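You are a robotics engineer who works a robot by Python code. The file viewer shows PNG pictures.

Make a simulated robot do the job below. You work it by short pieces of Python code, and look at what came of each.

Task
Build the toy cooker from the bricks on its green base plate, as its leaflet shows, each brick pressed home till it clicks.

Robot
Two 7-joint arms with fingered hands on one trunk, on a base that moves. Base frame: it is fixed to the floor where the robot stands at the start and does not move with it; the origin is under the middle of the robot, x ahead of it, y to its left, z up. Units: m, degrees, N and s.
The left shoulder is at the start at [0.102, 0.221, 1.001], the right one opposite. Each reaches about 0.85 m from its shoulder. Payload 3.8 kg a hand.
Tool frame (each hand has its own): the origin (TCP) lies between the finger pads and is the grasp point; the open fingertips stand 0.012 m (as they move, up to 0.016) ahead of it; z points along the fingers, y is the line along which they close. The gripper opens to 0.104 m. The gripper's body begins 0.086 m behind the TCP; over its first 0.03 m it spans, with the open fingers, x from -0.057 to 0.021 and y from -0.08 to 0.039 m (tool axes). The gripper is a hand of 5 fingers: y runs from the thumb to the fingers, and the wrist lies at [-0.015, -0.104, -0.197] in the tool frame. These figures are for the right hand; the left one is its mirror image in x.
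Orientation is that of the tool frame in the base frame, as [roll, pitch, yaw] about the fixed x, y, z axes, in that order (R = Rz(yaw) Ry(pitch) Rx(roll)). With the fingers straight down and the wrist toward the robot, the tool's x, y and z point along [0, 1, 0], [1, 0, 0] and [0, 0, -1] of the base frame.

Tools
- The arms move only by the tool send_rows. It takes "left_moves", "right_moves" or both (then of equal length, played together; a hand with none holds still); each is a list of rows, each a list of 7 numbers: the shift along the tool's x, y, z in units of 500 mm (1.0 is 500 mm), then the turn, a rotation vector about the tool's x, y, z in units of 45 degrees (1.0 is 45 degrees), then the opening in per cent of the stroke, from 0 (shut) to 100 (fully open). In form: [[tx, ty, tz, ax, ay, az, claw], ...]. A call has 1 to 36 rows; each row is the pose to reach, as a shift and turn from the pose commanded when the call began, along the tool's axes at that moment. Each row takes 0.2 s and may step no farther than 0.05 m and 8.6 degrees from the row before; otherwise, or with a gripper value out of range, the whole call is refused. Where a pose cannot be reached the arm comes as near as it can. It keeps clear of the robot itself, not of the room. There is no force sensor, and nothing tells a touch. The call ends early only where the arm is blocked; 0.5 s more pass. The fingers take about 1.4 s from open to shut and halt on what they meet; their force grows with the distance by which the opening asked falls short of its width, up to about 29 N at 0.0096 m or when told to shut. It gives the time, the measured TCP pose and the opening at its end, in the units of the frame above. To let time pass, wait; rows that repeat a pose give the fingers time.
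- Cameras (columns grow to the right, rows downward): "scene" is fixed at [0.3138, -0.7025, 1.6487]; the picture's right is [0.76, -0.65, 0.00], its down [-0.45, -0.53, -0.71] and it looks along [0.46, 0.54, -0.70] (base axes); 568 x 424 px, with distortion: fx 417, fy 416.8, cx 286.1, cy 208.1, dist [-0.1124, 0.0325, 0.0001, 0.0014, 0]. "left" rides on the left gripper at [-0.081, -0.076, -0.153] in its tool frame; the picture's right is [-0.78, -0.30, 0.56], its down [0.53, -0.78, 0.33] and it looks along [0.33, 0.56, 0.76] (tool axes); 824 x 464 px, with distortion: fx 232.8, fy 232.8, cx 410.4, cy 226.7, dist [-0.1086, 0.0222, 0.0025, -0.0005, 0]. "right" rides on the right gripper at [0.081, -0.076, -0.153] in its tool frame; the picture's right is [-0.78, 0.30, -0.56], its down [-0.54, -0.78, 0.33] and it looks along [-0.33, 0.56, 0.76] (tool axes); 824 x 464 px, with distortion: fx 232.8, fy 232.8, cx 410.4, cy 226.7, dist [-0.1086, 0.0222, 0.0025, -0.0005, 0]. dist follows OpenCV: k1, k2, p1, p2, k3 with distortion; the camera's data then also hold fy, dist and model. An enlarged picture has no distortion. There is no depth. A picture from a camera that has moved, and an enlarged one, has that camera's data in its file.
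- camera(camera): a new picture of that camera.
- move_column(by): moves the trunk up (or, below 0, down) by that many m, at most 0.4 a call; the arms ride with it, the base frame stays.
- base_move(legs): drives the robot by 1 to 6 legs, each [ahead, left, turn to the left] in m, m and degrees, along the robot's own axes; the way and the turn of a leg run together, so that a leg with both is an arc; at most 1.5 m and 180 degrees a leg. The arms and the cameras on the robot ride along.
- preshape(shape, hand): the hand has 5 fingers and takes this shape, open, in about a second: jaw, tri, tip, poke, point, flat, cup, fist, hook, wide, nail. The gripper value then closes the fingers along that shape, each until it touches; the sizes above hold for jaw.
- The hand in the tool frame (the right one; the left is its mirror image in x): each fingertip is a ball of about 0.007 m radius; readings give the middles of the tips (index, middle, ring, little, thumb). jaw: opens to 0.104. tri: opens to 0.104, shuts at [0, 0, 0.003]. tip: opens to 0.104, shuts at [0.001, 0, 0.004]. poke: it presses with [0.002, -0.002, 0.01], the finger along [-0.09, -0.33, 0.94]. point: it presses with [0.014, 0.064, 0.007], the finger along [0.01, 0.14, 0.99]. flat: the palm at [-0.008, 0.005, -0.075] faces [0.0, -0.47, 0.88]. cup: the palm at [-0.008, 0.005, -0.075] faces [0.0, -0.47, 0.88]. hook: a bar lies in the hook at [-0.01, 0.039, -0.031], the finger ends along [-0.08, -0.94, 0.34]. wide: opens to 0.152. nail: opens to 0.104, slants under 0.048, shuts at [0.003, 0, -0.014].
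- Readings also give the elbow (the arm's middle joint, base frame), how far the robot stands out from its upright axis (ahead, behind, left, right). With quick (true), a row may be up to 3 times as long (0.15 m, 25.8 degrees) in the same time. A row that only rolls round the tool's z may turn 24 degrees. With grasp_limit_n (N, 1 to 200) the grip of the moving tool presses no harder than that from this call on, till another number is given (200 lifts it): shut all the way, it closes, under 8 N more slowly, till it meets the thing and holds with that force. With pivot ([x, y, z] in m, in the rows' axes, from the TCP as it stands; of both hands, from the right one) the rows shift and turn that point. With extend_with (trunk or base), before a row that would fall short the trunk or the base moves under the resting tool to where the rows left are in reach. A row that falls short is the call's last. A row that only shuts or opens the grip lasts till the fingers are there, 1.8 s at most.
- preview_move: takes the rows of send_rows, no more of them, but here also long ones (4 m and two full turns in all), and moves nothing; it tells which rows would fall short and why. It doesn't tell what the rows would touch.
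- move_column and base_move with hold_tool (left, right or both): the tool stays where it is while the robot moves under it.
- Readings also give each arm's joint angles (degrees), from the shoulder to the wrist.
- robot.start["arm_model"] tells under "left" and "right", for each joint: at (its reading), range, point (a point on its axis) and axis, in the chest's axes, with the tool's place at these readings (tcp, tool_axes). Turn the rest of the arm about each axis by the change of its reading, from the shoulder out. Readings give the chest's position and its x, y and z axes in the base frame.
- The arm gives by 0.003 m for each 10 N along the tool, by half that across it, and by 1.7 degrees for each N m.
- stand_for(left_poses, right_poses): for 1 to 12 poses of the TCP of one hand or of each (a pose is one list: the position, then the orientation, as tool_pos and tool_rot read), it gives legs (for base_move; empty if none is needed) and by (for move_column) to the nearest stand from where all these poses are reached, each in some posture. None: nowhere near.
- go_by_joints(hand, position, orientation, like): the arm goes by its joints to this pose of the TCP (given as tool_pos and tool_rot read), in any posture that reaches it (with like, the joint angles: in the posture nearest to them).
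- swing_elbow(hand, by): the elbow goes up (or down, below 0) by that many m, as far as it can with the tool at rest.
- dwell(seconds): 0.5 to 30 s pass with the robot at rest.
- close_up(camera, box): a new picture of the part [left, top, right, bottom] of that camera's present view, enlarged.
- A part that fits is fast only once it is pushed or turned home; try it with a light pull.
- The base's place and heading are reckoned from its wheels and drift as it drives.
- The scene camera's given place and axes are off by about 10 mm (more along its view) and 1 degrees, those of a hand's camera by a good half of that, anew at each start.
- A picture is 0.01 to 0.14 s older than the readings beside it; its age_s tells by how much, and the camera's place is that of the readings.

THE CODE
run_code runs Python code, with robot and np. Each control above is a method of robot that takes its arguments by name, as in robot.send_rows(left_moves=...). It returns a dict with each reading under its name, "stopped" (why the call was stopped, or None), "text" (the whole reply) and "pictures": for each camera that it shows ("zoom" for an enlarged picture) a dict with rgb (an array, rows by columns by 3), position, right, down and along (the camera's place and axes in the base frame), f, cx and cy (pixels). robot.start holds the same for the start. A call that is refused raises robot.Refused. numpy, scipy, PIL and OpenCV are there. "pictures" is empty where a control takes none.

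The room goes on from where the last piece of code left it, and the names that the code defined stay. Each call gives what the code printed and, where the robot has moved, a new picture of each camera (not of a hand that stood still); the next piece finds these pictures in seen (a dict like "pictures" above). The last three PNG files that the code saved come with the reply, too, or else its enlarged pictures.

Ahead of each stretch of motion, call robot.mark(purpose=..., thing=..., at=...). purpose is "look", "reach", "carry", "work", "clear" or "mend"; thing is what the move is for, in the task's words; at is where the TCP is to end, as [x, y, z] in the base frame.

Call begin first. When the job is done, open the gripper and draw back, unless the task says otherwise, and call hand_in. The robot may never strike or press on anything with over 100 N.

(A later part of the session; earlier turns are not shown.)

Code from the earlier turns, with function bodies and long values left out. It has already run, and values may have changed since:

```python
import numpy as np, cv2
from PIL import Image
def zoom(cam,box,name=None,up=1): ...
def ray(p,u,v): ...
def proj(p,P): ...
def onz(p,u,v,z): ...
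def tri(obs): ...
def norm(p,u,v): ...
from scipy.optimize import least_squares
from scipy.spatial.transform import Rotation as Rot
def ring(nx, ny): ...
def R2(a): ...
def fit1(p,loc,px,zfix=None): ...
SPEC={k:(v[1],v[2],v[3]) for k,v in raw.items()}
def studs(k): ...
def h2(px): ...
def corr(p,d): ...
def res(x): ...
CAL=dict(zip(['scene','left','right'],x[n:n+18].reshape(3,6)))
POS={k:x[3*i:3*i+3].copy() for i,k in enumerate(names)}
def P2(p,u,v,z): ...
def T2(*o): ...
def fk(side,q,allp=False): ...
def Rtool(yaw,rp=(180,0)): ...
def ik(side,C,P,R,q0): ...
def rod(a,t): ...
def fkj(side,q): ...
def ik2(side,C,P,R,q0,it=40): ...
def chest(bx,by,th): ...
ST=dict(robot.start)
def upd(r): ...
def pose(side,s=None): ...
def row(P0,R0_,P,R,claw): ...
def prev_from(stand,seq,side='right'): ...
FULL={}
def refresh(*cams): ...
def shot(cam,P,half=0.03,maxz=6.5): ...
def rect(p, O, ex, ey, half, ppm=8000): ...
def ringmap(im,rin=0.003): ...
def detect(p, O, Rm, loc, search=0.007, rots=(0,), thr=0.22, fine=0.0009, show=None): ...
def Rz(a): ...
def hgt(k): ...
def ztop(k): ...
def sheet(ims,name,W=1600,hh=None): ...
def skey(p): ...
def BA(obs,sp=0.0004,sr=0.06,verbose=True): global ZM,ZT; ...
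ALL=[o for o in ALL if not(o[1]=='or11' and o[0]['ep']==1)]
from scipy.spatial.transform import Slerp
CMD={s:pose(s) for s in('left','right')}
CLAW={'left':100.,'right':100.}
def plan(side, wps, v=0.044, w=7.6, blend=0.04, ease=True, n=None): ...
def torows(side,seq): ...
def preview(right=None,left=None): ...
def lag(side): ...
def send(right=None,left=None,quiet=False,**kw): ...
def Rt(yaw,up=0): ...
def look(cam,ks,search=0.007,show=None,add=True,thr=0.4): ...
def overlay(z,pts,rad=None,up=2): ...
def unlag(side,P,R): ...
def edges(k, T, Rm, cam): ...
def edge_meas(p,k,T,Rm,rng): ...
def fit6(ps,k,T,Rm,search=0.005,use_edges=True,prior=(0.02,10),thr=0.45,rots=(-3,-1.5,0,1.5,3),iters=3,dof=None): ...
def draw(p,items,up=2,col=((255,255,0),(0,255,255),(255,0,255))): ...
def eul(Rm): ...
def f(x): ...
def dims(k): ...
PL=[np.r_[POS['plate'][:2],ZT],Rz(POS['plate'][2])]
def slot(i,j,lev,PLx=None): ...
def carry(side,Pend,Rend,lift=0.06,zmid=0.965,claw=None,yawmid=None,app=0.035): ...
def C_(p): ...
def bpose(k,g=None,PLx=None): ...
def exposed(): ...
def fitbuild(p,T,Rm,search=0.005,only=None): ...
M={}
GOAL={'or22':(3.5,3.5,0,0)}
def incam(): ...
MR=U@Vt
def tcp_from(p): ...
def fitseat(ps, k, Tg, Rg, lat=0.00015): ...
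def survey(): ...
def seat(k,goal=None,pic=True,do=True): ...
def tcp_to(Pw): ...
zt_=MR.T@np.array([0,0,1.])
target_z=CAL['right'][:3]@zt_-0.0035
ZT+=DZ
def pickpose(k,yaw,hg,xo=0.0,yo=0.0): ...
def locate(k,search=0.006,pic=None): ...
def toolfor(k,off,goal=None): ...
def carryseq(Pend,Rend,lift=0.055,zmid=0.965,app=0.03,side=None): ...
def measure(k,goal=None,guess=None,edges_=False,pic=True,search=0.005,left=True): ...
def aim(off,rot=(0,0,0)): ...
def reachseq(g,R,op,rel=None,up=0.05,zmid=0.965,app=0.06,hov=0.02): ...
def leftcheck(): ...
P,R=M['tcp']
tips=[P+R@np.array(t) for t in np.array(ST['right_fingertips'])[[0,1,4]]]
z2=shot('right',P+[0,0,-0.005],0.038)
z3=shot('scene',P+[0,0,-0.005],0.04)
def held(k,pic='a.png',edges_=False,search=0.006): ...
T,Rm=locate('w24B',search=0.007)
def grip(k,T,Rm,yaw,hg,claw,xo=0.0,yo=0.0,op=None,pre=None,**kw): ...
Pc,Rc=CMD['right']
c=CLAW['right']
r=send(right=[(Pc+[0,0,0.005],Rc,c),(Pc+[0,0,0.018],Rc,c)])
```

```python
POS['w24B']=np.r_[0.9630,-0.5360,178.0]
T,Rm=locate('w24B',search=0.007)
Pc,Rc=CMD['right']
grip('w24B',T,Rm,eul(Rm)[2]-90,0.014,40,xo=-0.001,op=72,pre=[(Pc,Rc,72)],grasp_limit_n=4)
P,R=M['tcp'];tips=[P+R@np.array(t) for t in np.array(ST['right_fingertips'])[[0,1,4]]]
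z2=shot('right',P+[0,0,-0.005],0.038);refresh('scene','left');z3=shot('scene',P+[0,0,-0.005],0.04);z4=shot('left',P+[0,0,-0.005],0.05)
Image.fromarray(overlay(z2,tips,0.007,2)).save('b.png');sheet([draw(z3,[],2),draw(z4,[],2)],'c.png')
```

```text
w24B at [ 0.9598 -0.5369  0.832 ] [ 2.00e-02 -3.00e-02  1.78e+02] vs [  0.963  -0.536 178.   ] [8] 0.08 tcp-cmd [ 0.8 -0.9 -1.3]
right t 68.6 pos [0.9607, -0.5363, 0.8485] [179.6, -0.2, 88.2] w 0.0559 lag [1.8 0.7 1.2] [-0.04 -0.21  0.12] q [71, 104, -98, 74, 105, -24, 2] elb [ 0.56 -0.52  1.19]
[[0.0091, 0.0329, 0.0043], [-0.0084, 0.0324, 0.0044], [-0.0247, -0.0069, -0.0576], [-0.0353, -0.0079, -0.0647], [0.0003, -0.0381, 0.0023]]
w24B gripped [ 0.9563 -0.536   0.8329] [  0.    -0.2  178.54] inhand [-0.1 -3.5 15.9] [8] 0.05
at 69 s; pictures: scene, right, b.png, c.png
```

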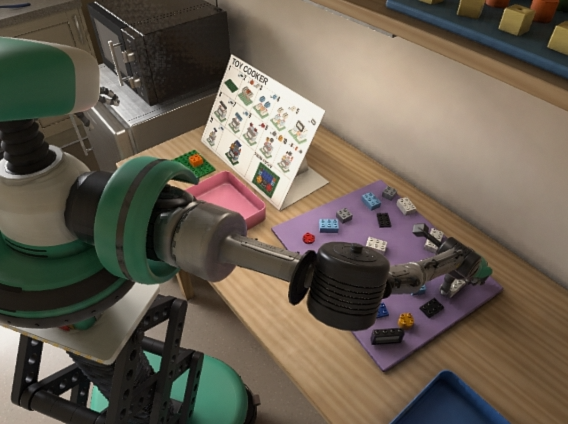

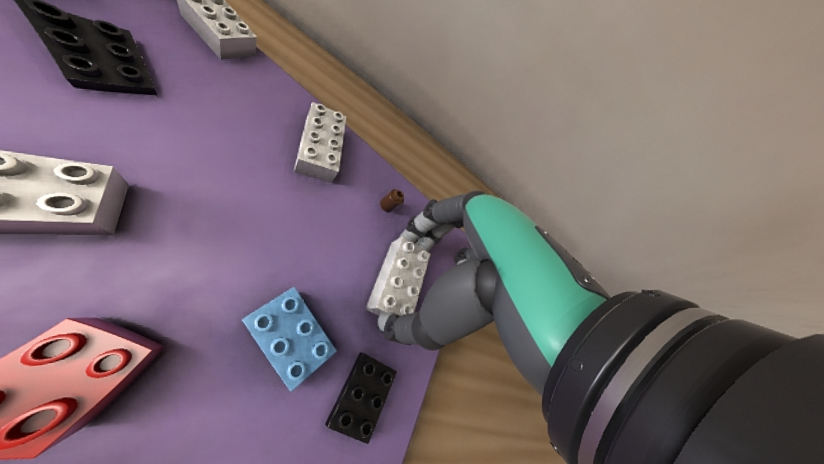

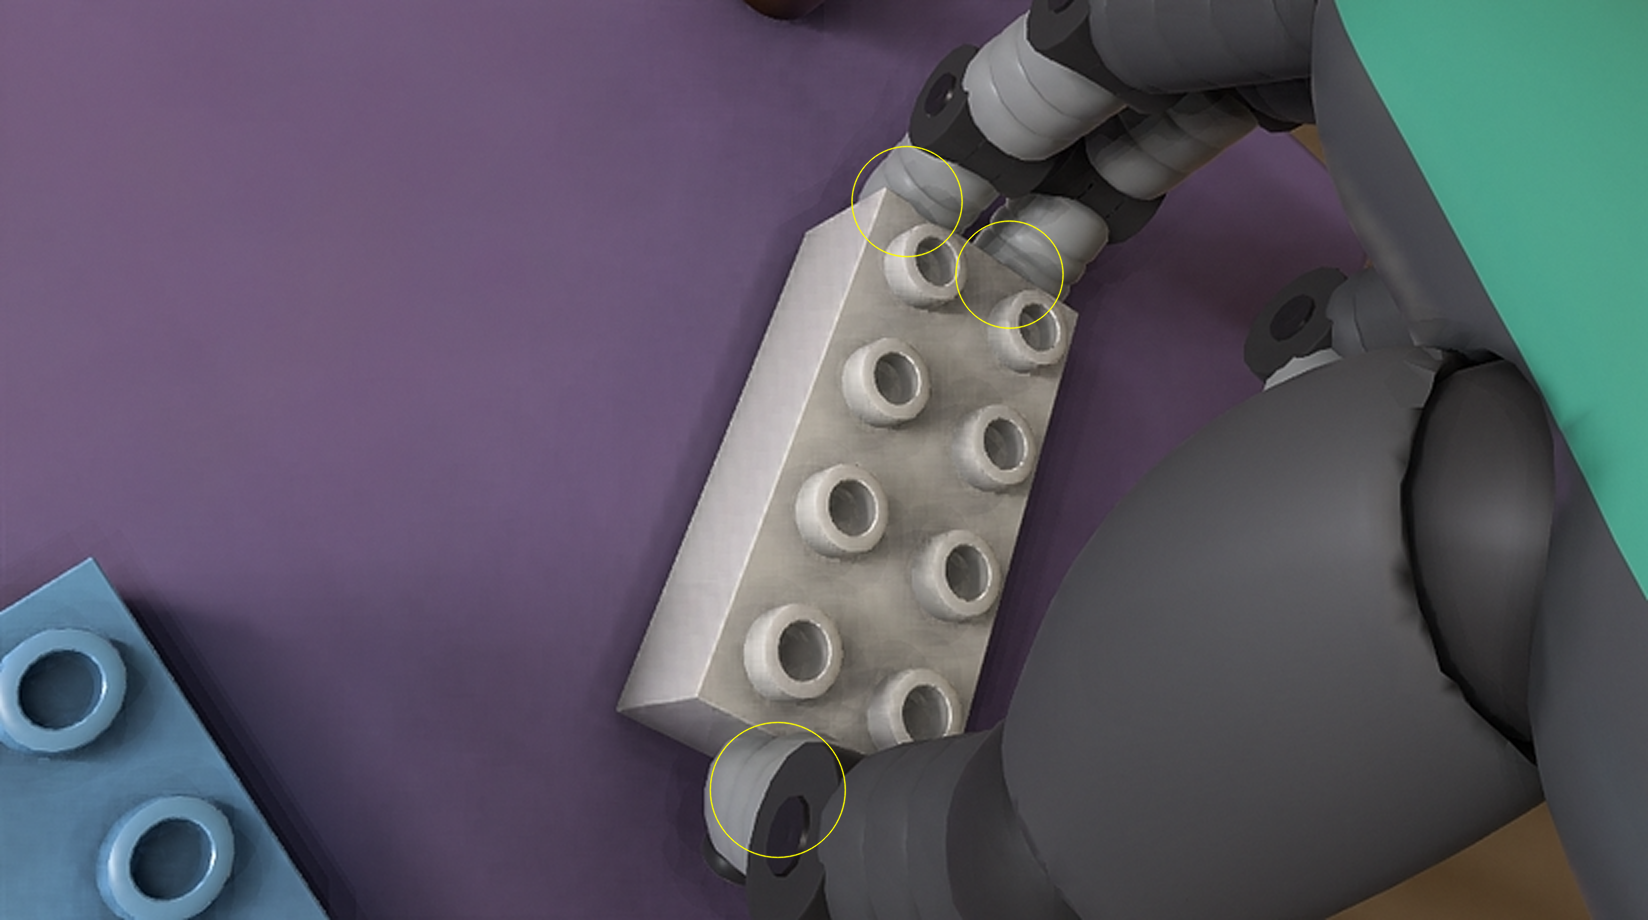

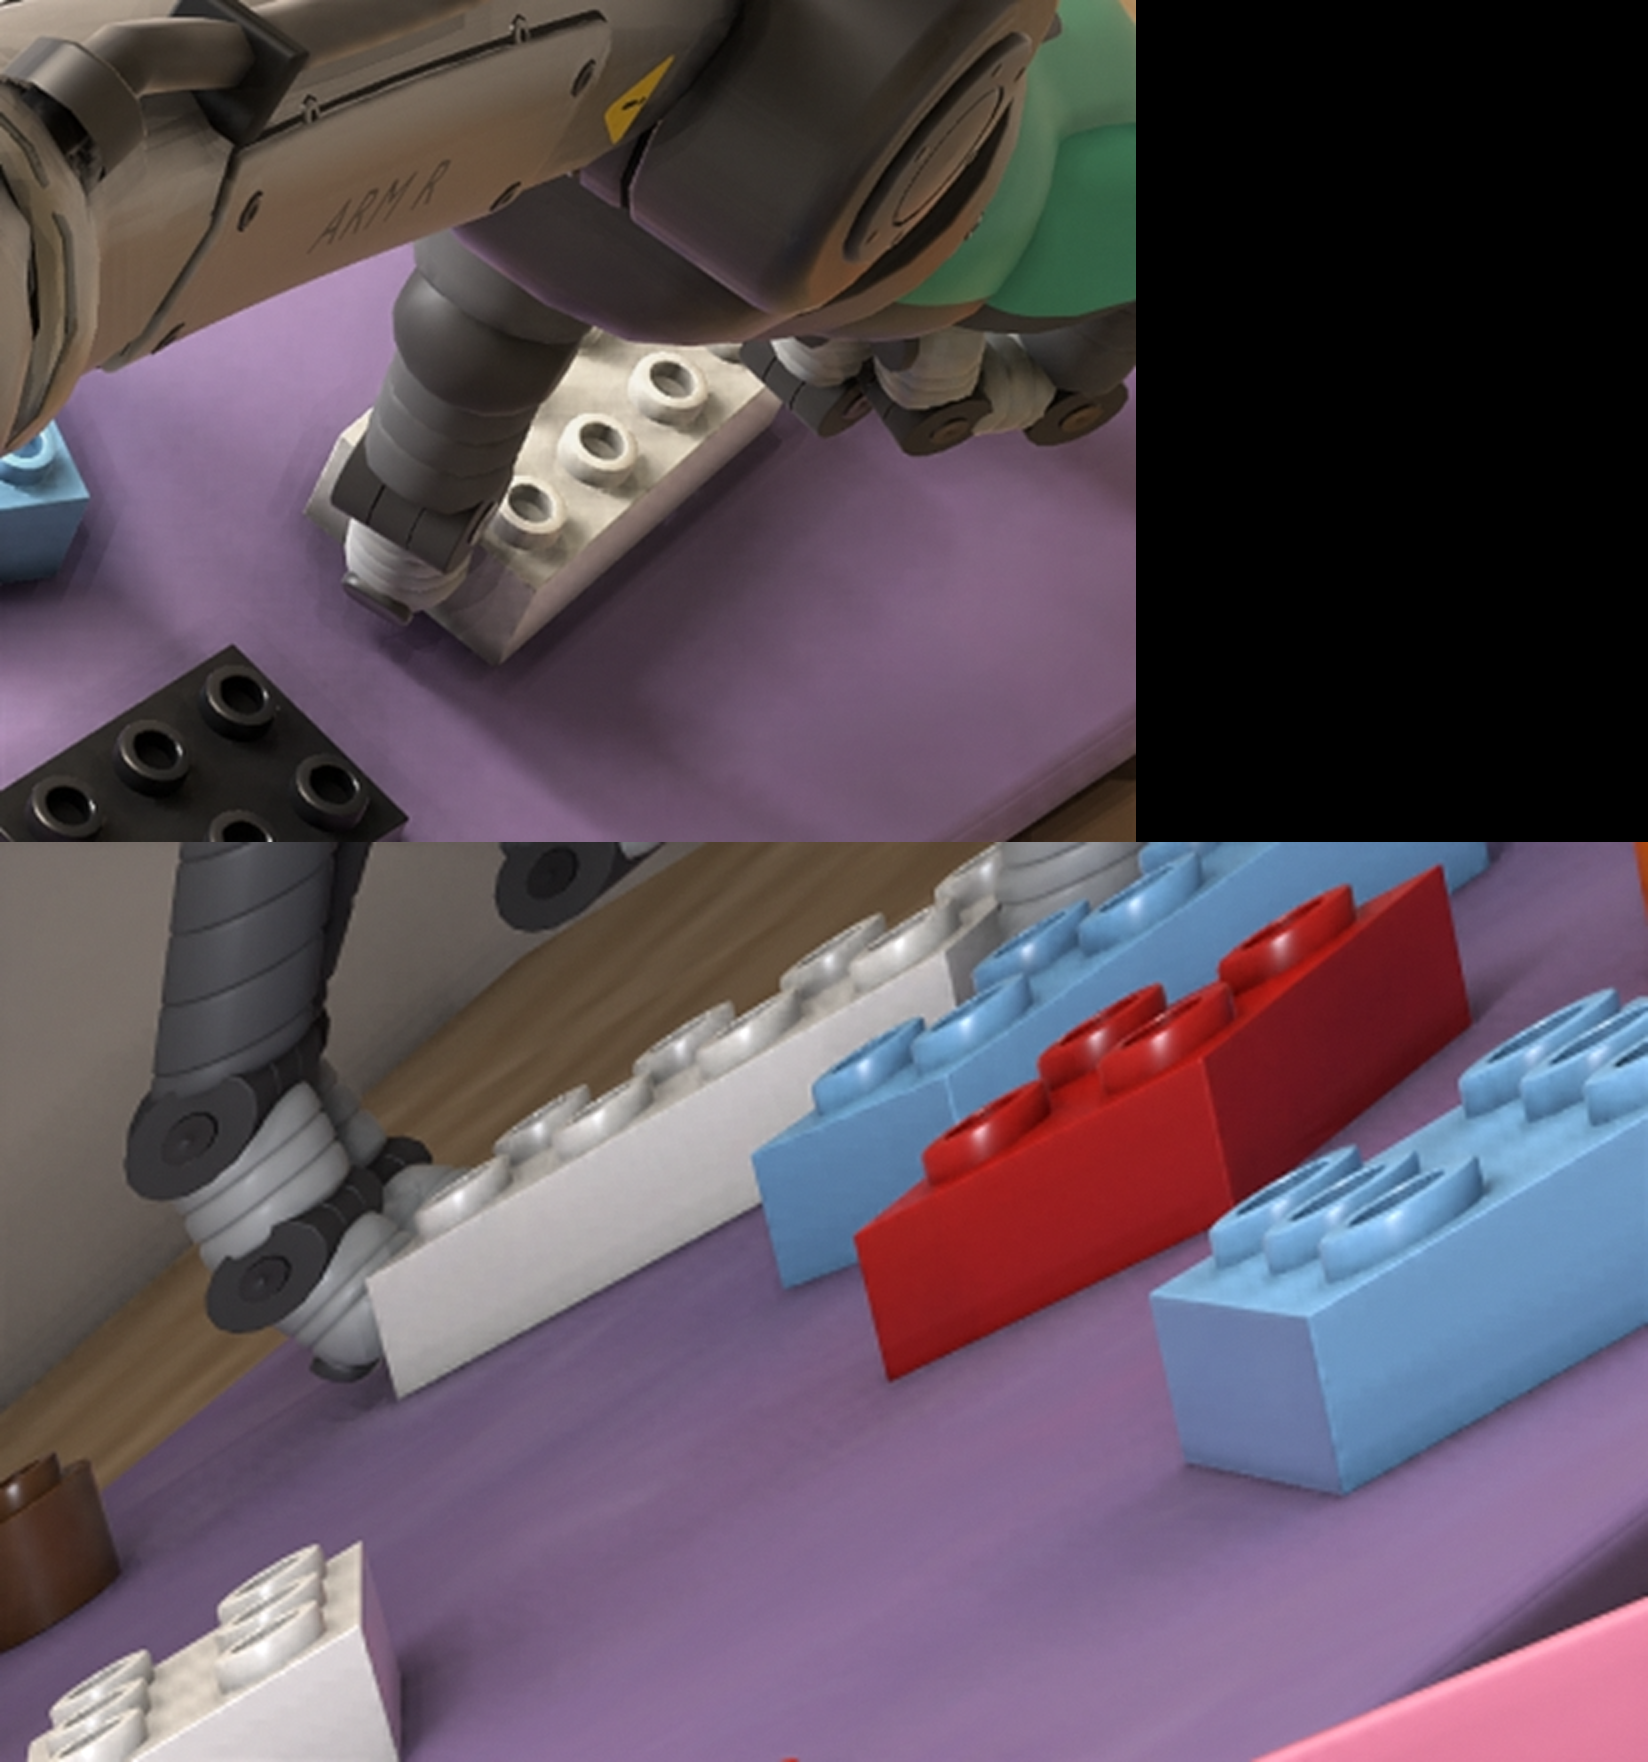

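```python
Pc,Rc=CMD['right'];c=CLAW['right']
r=send(right=[(Pc+[0,0,0.003],Rc,c),(Pc+[0,0,0.007],Rc,c)]);print(r['right_fingertips'])
held('w24B')
```

```text
right t 69.5 pos [0.9619, -0.5366, 0.8563] [179.2, -0.3, 88.1] w 0.055 lag [3.  0.4 2. ] [ 0.04 -0.61  0.02] q [71, 105, -97, 75, 104, -25, 3] elb [ 0.56 -0.52  1.2 ]
[[0.0091, 0.0329, 0.0043], [-0.0086, 0.033, 0.0033], [-0.0248, -0.0064, -0.0613], [-0.0368, -0.0072, -0.068], [0.0004, -0.0371, 0.0027]]
w24B held [ 0.9585 -0.5362  0.8329] [ 9.000e-02 -2.220e+00  1.785e+02] inhand [-0.2 -3.9 22.9] [8] 0.05
at 69 s; pictures: scene, right, a.png
```

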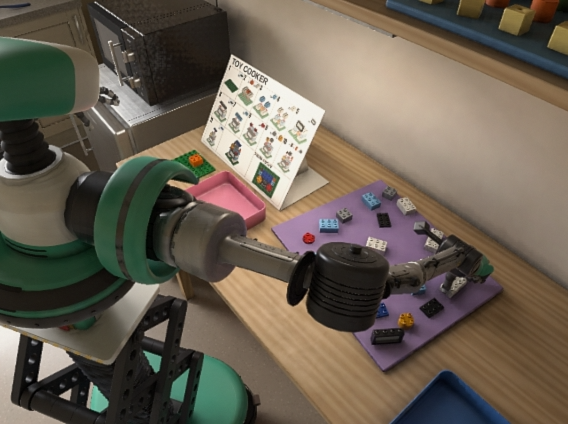

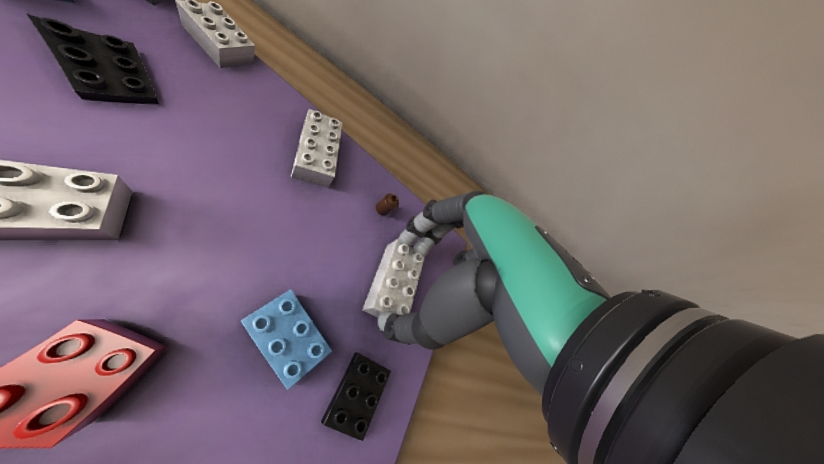

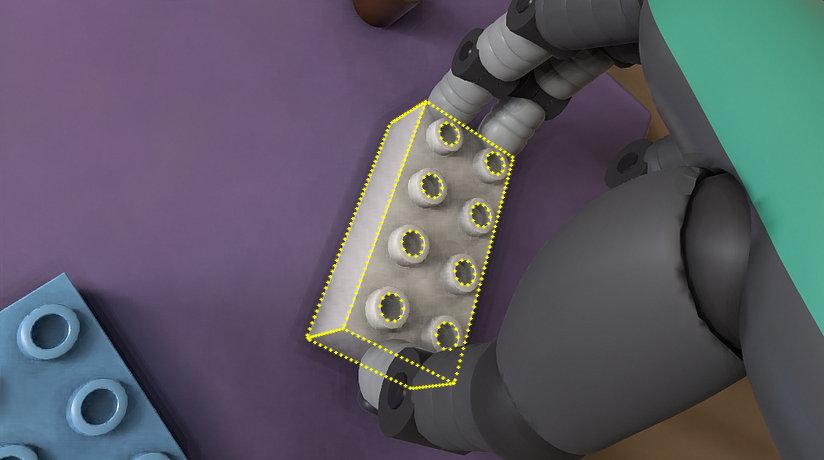

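```python
Pc,Rc=CMD['right']
r=send(right=[(Pc,Rc,72)])
POS['w24B']=np.r_[0.958,-0.5362,178.5]
T,Rm=locate('w24B',search=0.005)
grip('w24B',T,Rm,eul(Rm)[2]-90,0.0112,40,xo=-0.001,op=72,grasp_limit_n=2)
Pc,Rc=CMD['right'];c=CLAW['right']
r=send(right=[(Pc+[0,0,0.003],Rc,c),(Pc+[0,0,0.008],Rc,c)]);print(r['right_fingertips'])
held('w24B')
```

```text
right t 70.8 pos [0.9607, -0.5371, 0.854] [179.7, -0.3, 88.2] w 0.0751 lag [ 1.8 -0.1 -0.3] [ 0.06 -0.11  0.12] q [71, 104, -97, 75, 104, -25, 3] elb [ 0.56 -0.52  1.2 ]
w24B at [ 0.9566 -0.5368  0.8314] [-1.0000e-02 -6.0000e-02  1.7834e+02] vs [  0.958   -0.5362 178.5   ] [8] 0.05 tcp-cmd [ 0.3  0.3 -0.8]
right t 72.5 pos [0.9582, -0.5373, 0.8453] [179.8, 0.0, 88.2] w 0.057 lag [1.9 0.8 1.9] [-0.03 -0.15 -0.01] q [70, 104, -98, 75, 104, -23, 3] elb [ 0.56 -0.52  1.2 ]
[[0.0088, 0.0342, 0.004], [-0.0083, 0.0343, 0.0037], [-0.0252, -0.007, -0.0573], [-0.0364, -0.008, -0.0626], [0.0, -0.0391, 0.0036]]
w24B gripped [ 0.9517 -0.5377  0.8315] [ 1.0000e-02 -2.9000e-01  1.7843e+02] inhand [ 1.  -4.  13.1] [8] 0.06
right t 73.4 pos [0.9569, -0.5378, 0.852] [179.8, 0.0, 88.2] w 0.057 lag [0.6 0.3 0.6] [-0.03 -0.15 -0.01] q [70, 105, -97, 76, 103, -24, 4] elb [ 0.56 -0.52  1.2 ]
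[[0.0088, 0.0342, 0.004], [-0.0083, 0.0343, 0.0037], [-0.0246, -0.0067, -0.0589], [-0.0368, -0.0072, -0.0647], [0.0, -0.0391, 0.0036]]
w24B held [ 0.9515 -0.5376  0.8305] [ 2.0000e-02 -4.0000e-02  1.7895e+02] inhand [ 0.5 -3.9 20.1] [8] 0.12
at 73 s; pictures: scene, right, b.png, a.png
```

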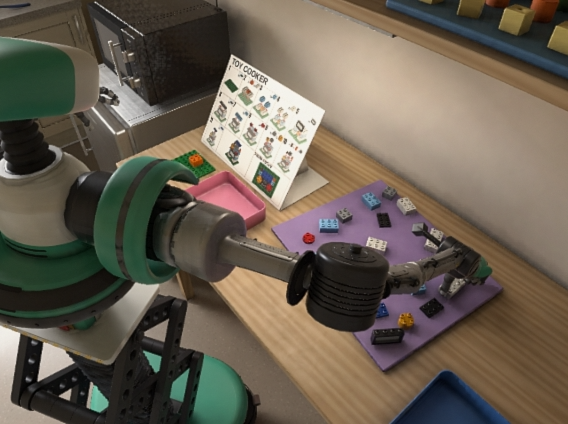

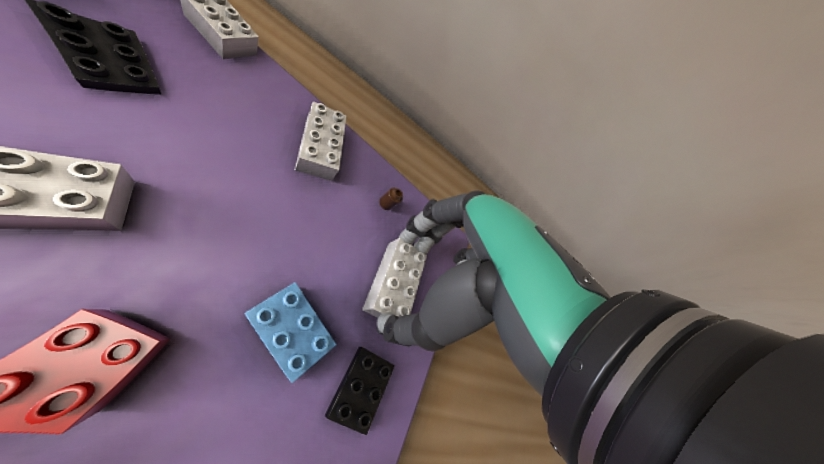

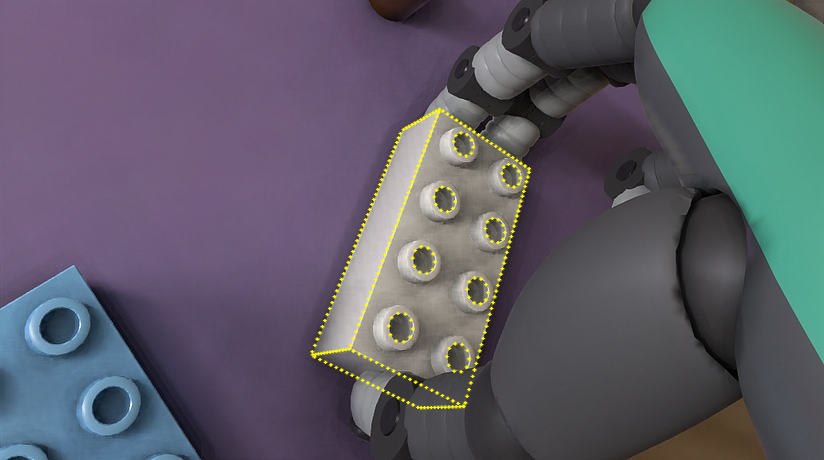

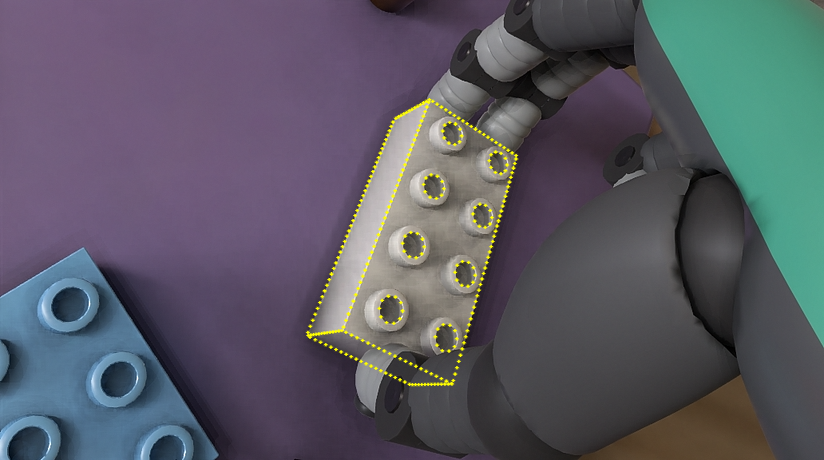

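```python
POS['w24B']=np.r_[0.9525,-0.5376,178.9]
Pc,Rc=CMD['right']
g,R=pickpose('w24B',POS['w24B'][2]-180,0.0135,xo=0.012)
robot.mark(purpose='mend',thing='white 2x4 brick',at=g.tolist())
CLAW['right']=72
seq=[(Pc,Rc,72),(Pc+[0,0,0.012],Rc,72),(Pc+[0,0,0.024],Rc,72)]
z=Pc[2]+0.024
for t in(.15,.38,.62,.85,1): seq.append((np.r_[Pc[:2]+(g[:2]-Pc[:2])*0,z],Slerp([0,1],Rot.from_matrix([Rc,Rc@Rot.from_euler('z',88.2+1.1,degrees=True).as_matrix()]))(t).as_matrix(),72-24*t))
seq.append((g+[0,0,0.024],R,48))
print(eul(seq[-2][1]),preview(right=seq)[:300])
r=send(right=seq)
T,Rm=locate('w24B',pic='a.png')
```

```text
[-1.7997e+02 -5.0000e-02 -1.0900e+00] every row is in reach
right fingertips at the last pose, as now bent (base frame): [[0.973, -0.572, 0.865], [0.956, -0.572, 0.865], [0.94, -0.531, 0.928], [0.928, -0.53, 0.934], [0.966, -0.499, 0.866]]
right t 76.3 pos [0.9651, -0.5375, 0.8689] [-179.9, -0.1, -1.3] w 0.0504 lag [ 0.6  0.3 -1.1] [ 0.1 -0.1 -0.2] q [66, 84, -78, 62, 59, -83, 110] elb [ 0.64 -0.46  1.16]
w24B at [ 0.9567 -0.534   0.8329] [-1.2000e-01  2.0000e-02  1.7882e+02] vs [  0.9525  -0.5376 178.9   ] [6] 0.14 tcp-cmd [3.3 1.8 0.4]
at 76 s; pictures: scene, right, a.png
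```

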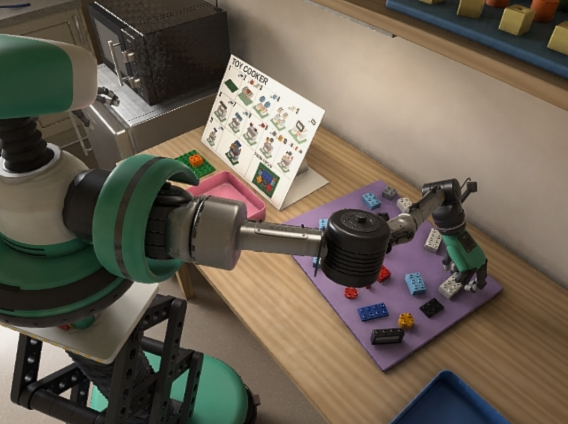

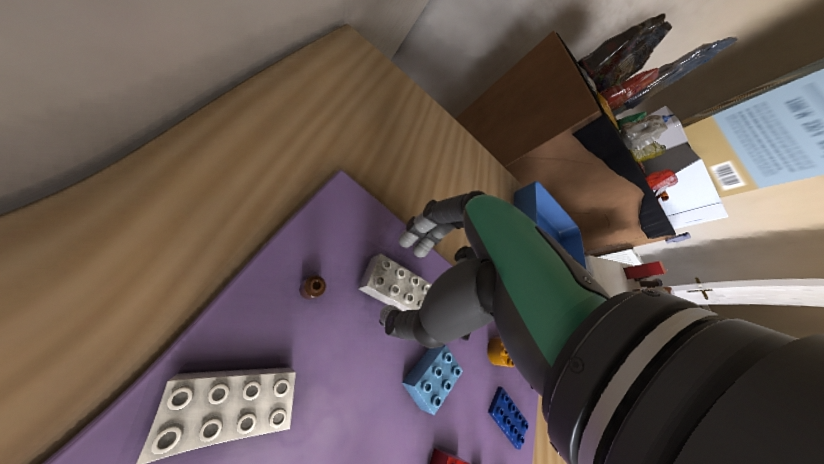

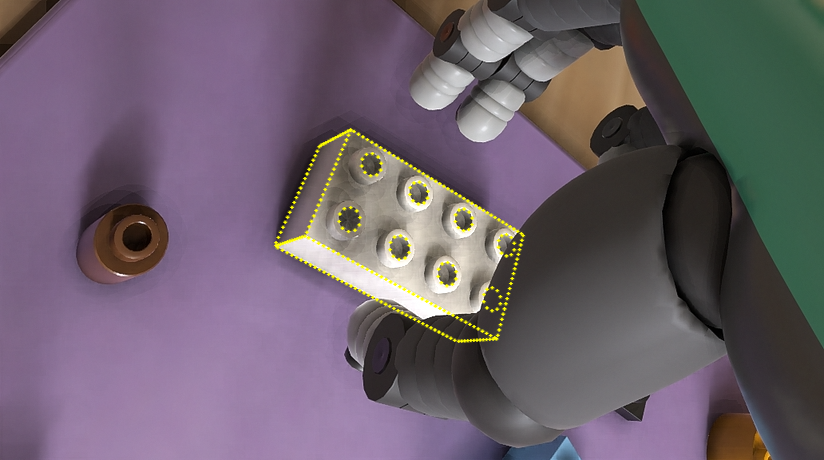

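```python
vis=[];look('right',['w24A','brown','blueD','navy','yellow','red22'],search=0.008,show=vis)
PLsave=[PL[0].copy(),PL[1].copy()];w24Bsave=POS['w24B'].copy()
_ls=least_squares
def BA2(obs):
    global least_squares
    def wrap(f,x0,**kw): return _ls(lambda x: np.r_[f(x),(x[12:15]@zt_-target_z)/0.0004],x0,**kw)
    least_squares=wrap
    try: BA(obs,sp=0.0008,sr=0.12)
    finally: least_squares=_ls
old=CAL['right'].copy()
BA2(ALL);print('shift in tool axes',np.round(MR@(CAL['right']-old)[:3]*1e3,2))
POS['w24B']=w24Bsave
T,Rm=locate('w24B',search=0.007)
```

```text
w24A 8 [2.4 2.2]; brown 1 [2.6 2.1]; blueD 6 [2.3 2. ]; navy 8 [2.3 1.9]; yellow 2 [ 9.4 -0.5]; 
scene [-6.6  4.7 -6.7] [-0.77 -0.26 -0.57] sd [1.1 0.8 1.2] [0.02 0.06 0.05]
left [ 0.1 -0.   1.8] [ 0.41 -0.28  0.47] sd [1.1 1.  0.9] [0.1  0.09 0.09]
right [ 1.4 -4.8 -3.2] [ 0.12  0.81 -0.21] sd [0.5 0.6 0.5] [0.08 0.07 0.08]
G [ 0.8319  0.8196  0.9998  0.0064 -0.0066  0.0017 -0.4473] [0.0006 0.0007 0.0013 0.0001 0.0009 0.0012 0.0984]
  scene [ 0.314 -0.702  1.649] 167 0.29 [0. 0. 0.] [0. 0. 0.]
  right [ 0.372 -0.312  1.268] 102 0.38 [ 0.7 -0.4 -0.7] [-0.05  0.07 -0.01]
  left [0.451 0.032 1.301] 121 0.26 [-0.   0.2 -0.1] [ 0.06 -0.03 -0.04]
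  left [0.636 0.183 1.301] 48 0.12 [ 0.1 -0.1 -0.1] [0.04 0.06 0.  ]
  right [ 0.763 -0.147  1.269] 110 0.28 [-0.2  0.3 -0.2] [ 0.02 -0.03  0.03]
  right [ 0.962 -0.504  1.044] 21 0.19 [-0.5 -0.3  0.4] [ 0.04 -0.05 -0.07]
  left [0.395 0.46  1.046] 48 0.12 [-0.  -0.   0.3] [-0.07 -0.05  0.07]
  right [ 1.05  -0.462  1.024] 23 0.24 [-0.1  0.3  0.6] [-0.    0.06  0.03]
shift in tool axes [0.07 1.57 0.07]
w24B at [ 0.9567 -0.5357  0.8327] [-9.0000e-02 -2.0000e-02  1.7888e+02] vs [  0.9525  -0.5376 178.9   ] [6] 0.14 tcp-cmd [3.3 1.8 0.4]
at 76 s; pictures: 379_zoom.png, 380_zoom.png, 382_zoom.png
```

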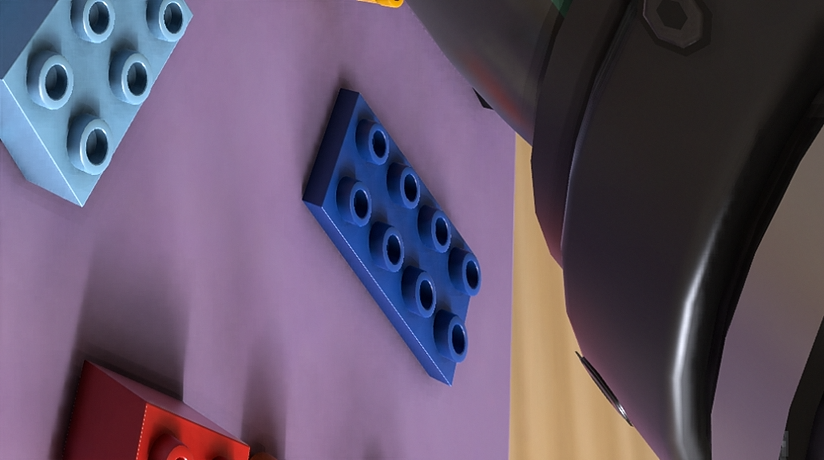

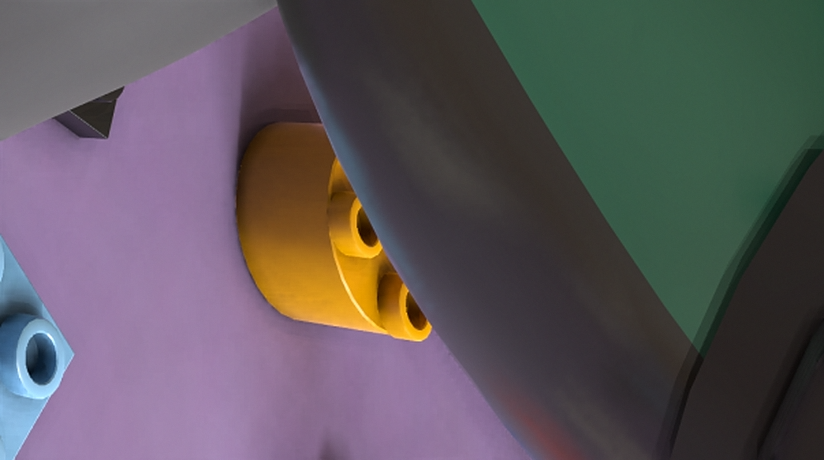

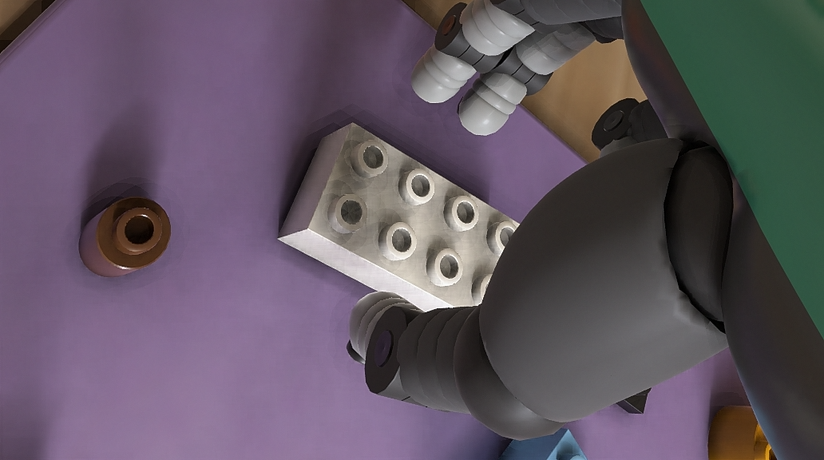

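```python
PL[0]=PLsave[0]+[0.0015,0,0];PL[0][2]=ZT
grip('w24B',T,Rm,eul(Rm)[2]-180,0.013,18,xo=0.012,op=46,grasp_limit_n=200)
Pc,Rc=CMD['right'];c=CLAW['right']
r=send(right=[(Pc+[0,0,0.003],Rc,c),(Pc+[0,0,0.009],Rc,c)]);print(r['right_fingertips'])
held('w24B')
```

```text
right t 78.2 pos [0.9672, -0.5373, 0.8471] [-180.0, -0.2, -1.2] w 0.0246 lag [1.8 0.5 1.7] [ 0.08 -0.26 -0.18] q [63, 82, -79, 60, 60, -80, 111] elb [ 0.65 -0.46  1.16]
[[0.0091, 0.0169, 0.0034], [-0.0087, 0.0171, 0.0035], [-0.0245, -0.0073, -0.0581], [-0.0372, -0.008, -0.0636], [0.0007, -0.0185, 0.0018]]
w24B gripped [ 0.9572 -0.5366  0.8322] [-2.0600e+00 -1.4000e-01  1.7932e+02] inhand [-10.5  -0.8  14.7] [5] 0.12
right t 79.1 pos [0.9648, -0.5379, 0.8541] [-180.0, -0.2, -1.2] w 0.0192 lag [-0.6 -0.1 -0.3] [ 0.08 -0.26 -0.18] q [64, 83, -78, 61, 60, -81, 111] elb [ 0.64 -0.46  1.16]
[[0.0089, 0.0155, 0.0036], [-0.0078, 0.0161, 0.0041], [-0.0249, -0.0056, -0.0647], [-0.0374, -0.0068, -0.0695], [0.0002, -0.0197, 0.0022]]
w24B held [ 0.957  -0.5337  0.8381] [ -1.26   1.48 179.11] inhand [-10.   -1.6  15.7] [5] 0.16
at 79 s; pictures: scene, right, b.png, a.png
```

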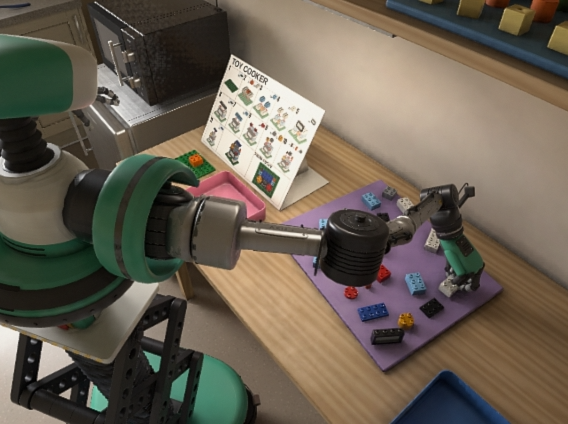

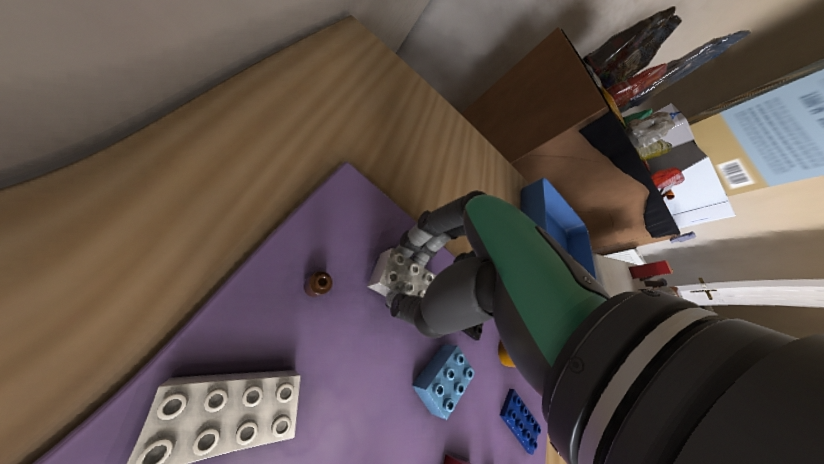

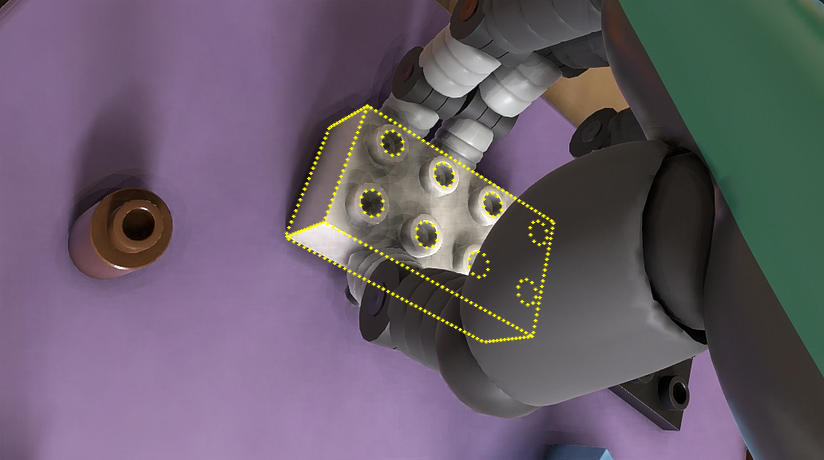

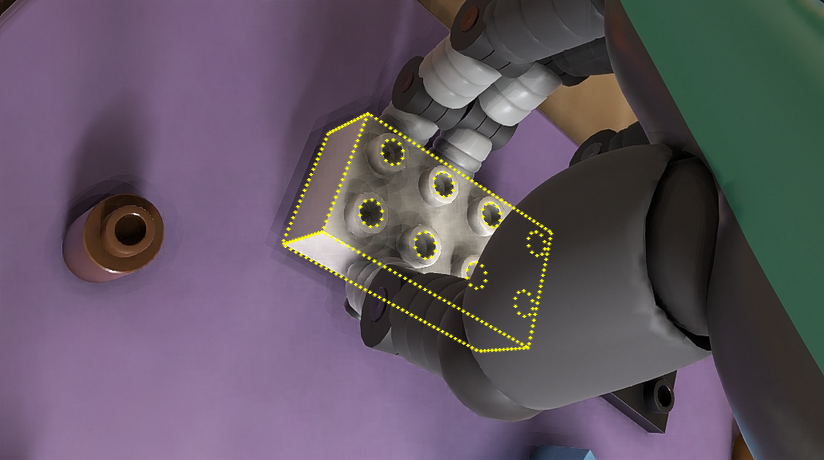

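```python
GOAL.update(w24B=(1.5,2.5,0,180),w24A=(5.5,2.5,0,180))
Pc,Rc=CMD['right'];c=CLAW['right']
robot.mark(purpose='carry',thing='white 2x4 brick',at=[0.713,0.286,0.842])
r=send(right=[(Pc+[0,0,0.008],Rc,c),(Pc+[0,0,0.02],Rc,c),(Pc+[0,0,0.03],Rc,c)]);print(r['right_fingertips'])
held('w24B')
print(np.round(M['inh'][1],3))
```

```text
right t 80.9 pos [0.9671, -0.5394, 0.8831] [-179.9, -0.2, -1.2] w 0.0204 lag [ 1.7 -1.6 -1.3] [ 0.18 -0.26 -0.18] q [66, 85, -76, 63, 59, -85, 109] elb [ 0.64 -0.47  1.16]
[[0.0089, 0.0155, 0.0036], [-0.0078, 0.0171, 0.004], [-0.0245, -0.0054, -0.062], [-0.037, -0.0068, -0.0673], [0.0002, -0.0197, 0.0022]]
w24B held [ 0.9587 -0.5357  0.8693] [ -1.88   2.86 178.44] inhand [-9.3 -2.  15.6] [5] 0.19
[[-0.999 -0.004 -0.05 ]
 [-0.006  1.     0.03 ]
 [ 0.05   0.031 -0.998]]
at 81 s; pictures: scene, right, a.png
```

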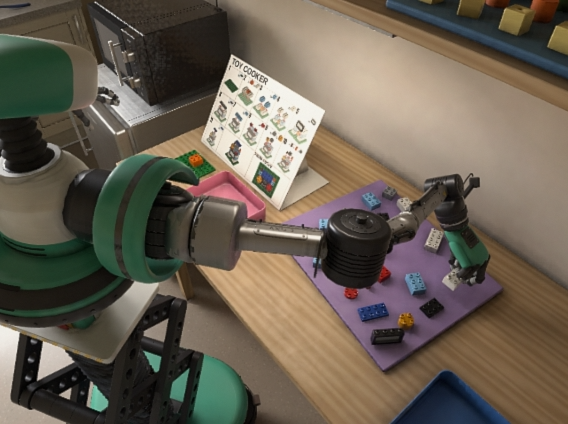

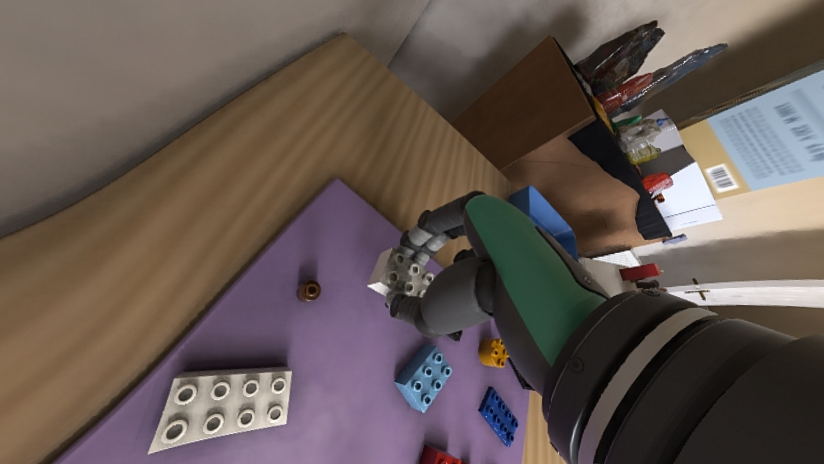

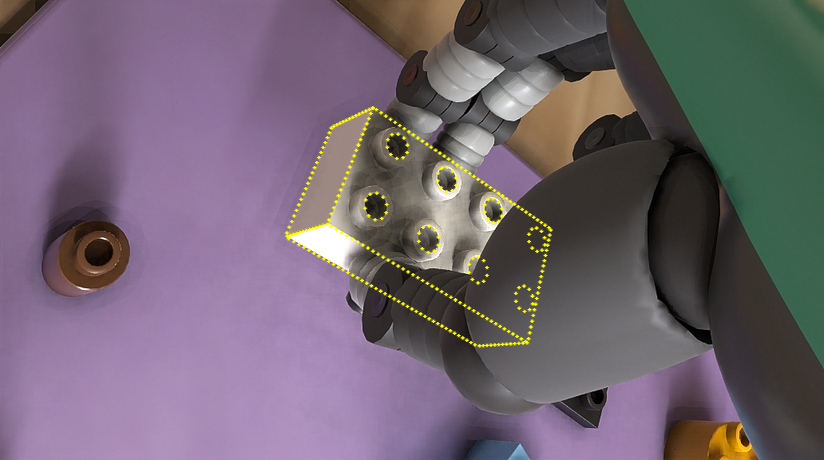

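```python
GOAL['w24B']=(1.5,2.5,0,0)
Ph,Rh=toolfor('w24B',[0,0.003,0.031]);print(Ph,eul(Rh))
seq=carryseq(Ph,Rh,lift=0.02)[1:];print(len(seq),preview(right=seq)[:200])
r=send(right=seq);print(r['right_fingertips'])
measure('w24B')
```

```text
[0.71398188 0.29122068 0.8722563 ] [178.25   2.86 179.08]
27 right hand would fall short: row 25 (row 25: joint 2 at its end (1 is at the shoulder); short by 0.02 m and 234.0 degrees; another posture of the arm reaches the last pose; with extend_with the robot 
right t 86.8 pos [0.7156, 0.2912, 0.8711] [178.5, 2.7, 179.3] w 0.0185 lag [ 1.6 -0.  -1.2] [-0.25  0.16  0.21] q [77, 16, -82, 73, 68, -48, 1] elb [ 0.69 -0.15  1.09]
[[0.0089, 0.0155, 0.0036], [-0.0088, 0.0168, 0.0039], [-0.0248, -0.0044, -0.064], [-0.0374, -0.0056, -0.07], [0.0002, -0.0197, 0.0022]]
w24B off mm [ 1.55  2.53 29.43] deg [-0.39 -2.01  0.04] | inhand [-10.   -1.8  16.2] [5] 0.28 | plate [0.7234 0.2538 0.8198] [-0.32  0.07 -0.94] (35, 0.14, 0) (38, 0.19, 0) L-R [ 0.2  0.3 -0.2]
at 87 s; pictures: scene, right, a.png
```

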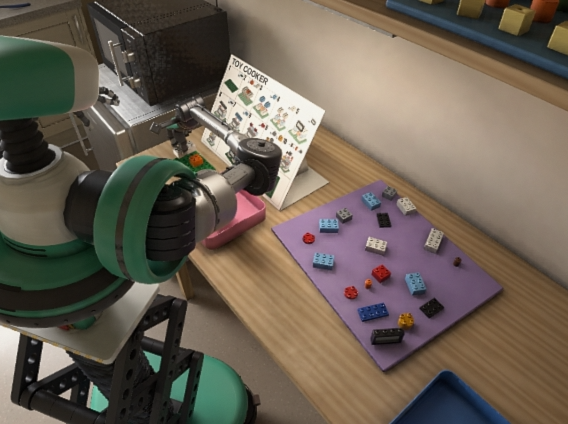

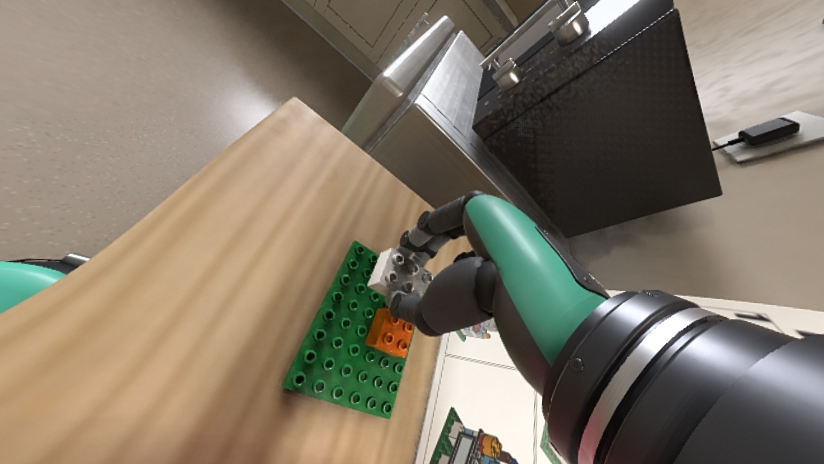

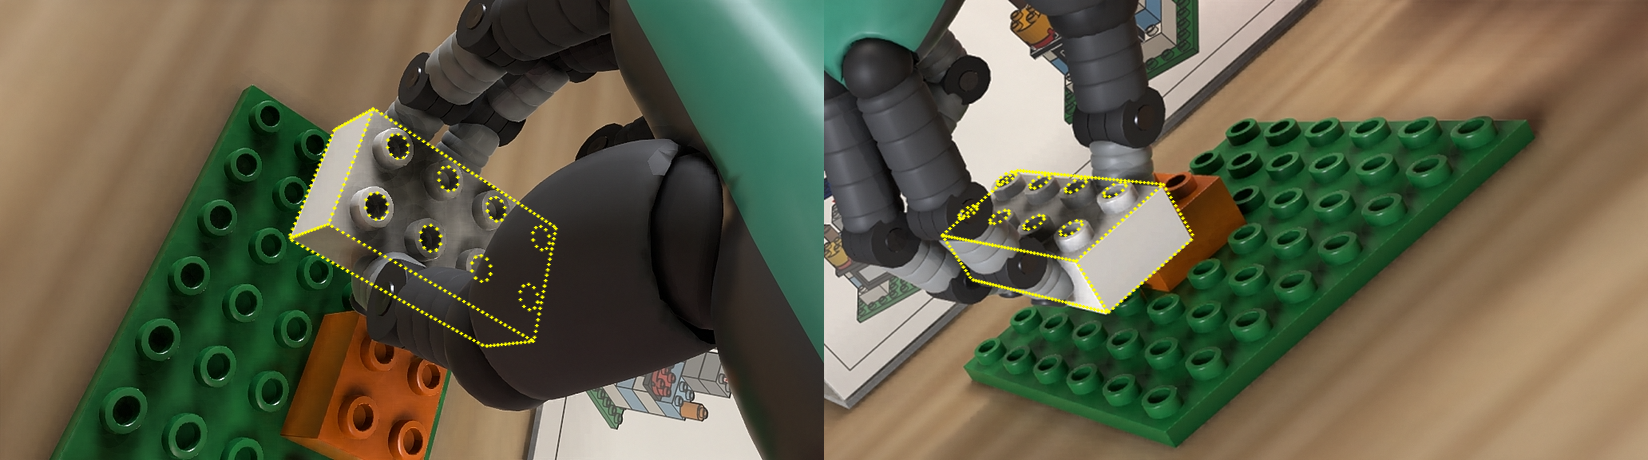

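```python
_detect=detect
def detect(*a,**k):
    l,px,sc=_detect(*a,**k)
    if len(sc)>=3:
        ok=sc>0.84*np.median(np.sort(sc)[-3:]);return l[ok],px[ok],sc[ok]
    return l,px,sc
def lower(off,rot=(0,0,0),step=0.009,align_first=0.6):
    P1,R1=aim(off,rot);P0,R0_=CMD['right'];c=CLAW['right'];n=max(2,int(np.ceil(abs(P1[2]-P0[2])/step))+1)
    ang=np.degrees(np.linalg.norm(Rot.from_matrix(R0_.T@R1).as_rotvec()));n=max(n,int(ang/4)+2)
    sl=Slerp([0,1],Rot.from_matrix([R0_,R1]));seq=[]
    for i in range(1,n+1):
        t=i/n;tz=0.5-0.5*np.cos(np.pi*t);ta=min(1,t/align_first)
        seq.append((np.r_[P0[:2]+(P1[:2]-P0[:2])*ta,P0[2]+(P1[2]-P0[2])*tz],sl(ta).as_matrix(),c))
    return send(right=seq)
measure('w24B')
lower([-0.0006,0.0012,0.0075])
measure('w24B')
```

```text
w24B off mm [ 1.31  2.49 29.74] deg [-0.2  -1.93  0.18] | inhand [-9.9 -1.8 16. ] [4] 0.11 | plate [0.7234 0.2538 0.8198] [-0.38  0.11 -0.96] (34, 0.15, 0) (28, 0.18, 0) L-R [ 0.2  0.3 -0.2]
right t 88.1 pos [0.7128, 0.2902, 0.8498] [178.1, 0.7, 179.0] w 0.0191 lag [ 0.3  0.4 -0.6] [-0.04  0.23  0.12] q [74, 16, -82, 71, 69, -46, 0] elb [ 0.69 -0.15  1.08]
w24B off mm [-1.91  0.84  7.91] deg [-0.14  0.52  0.3 ] | inhand [-10.   -1.7  16.3] [4] 0.04 | plate [0.7238 0.2532 0.8195] [-0.42  0.08 -0.94] (27, 0.2, 0) (19, 0.11, 0) L-R [ 0.4  0.4 -0.3]
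at 88 s; pictures: scene, right, a.png
```

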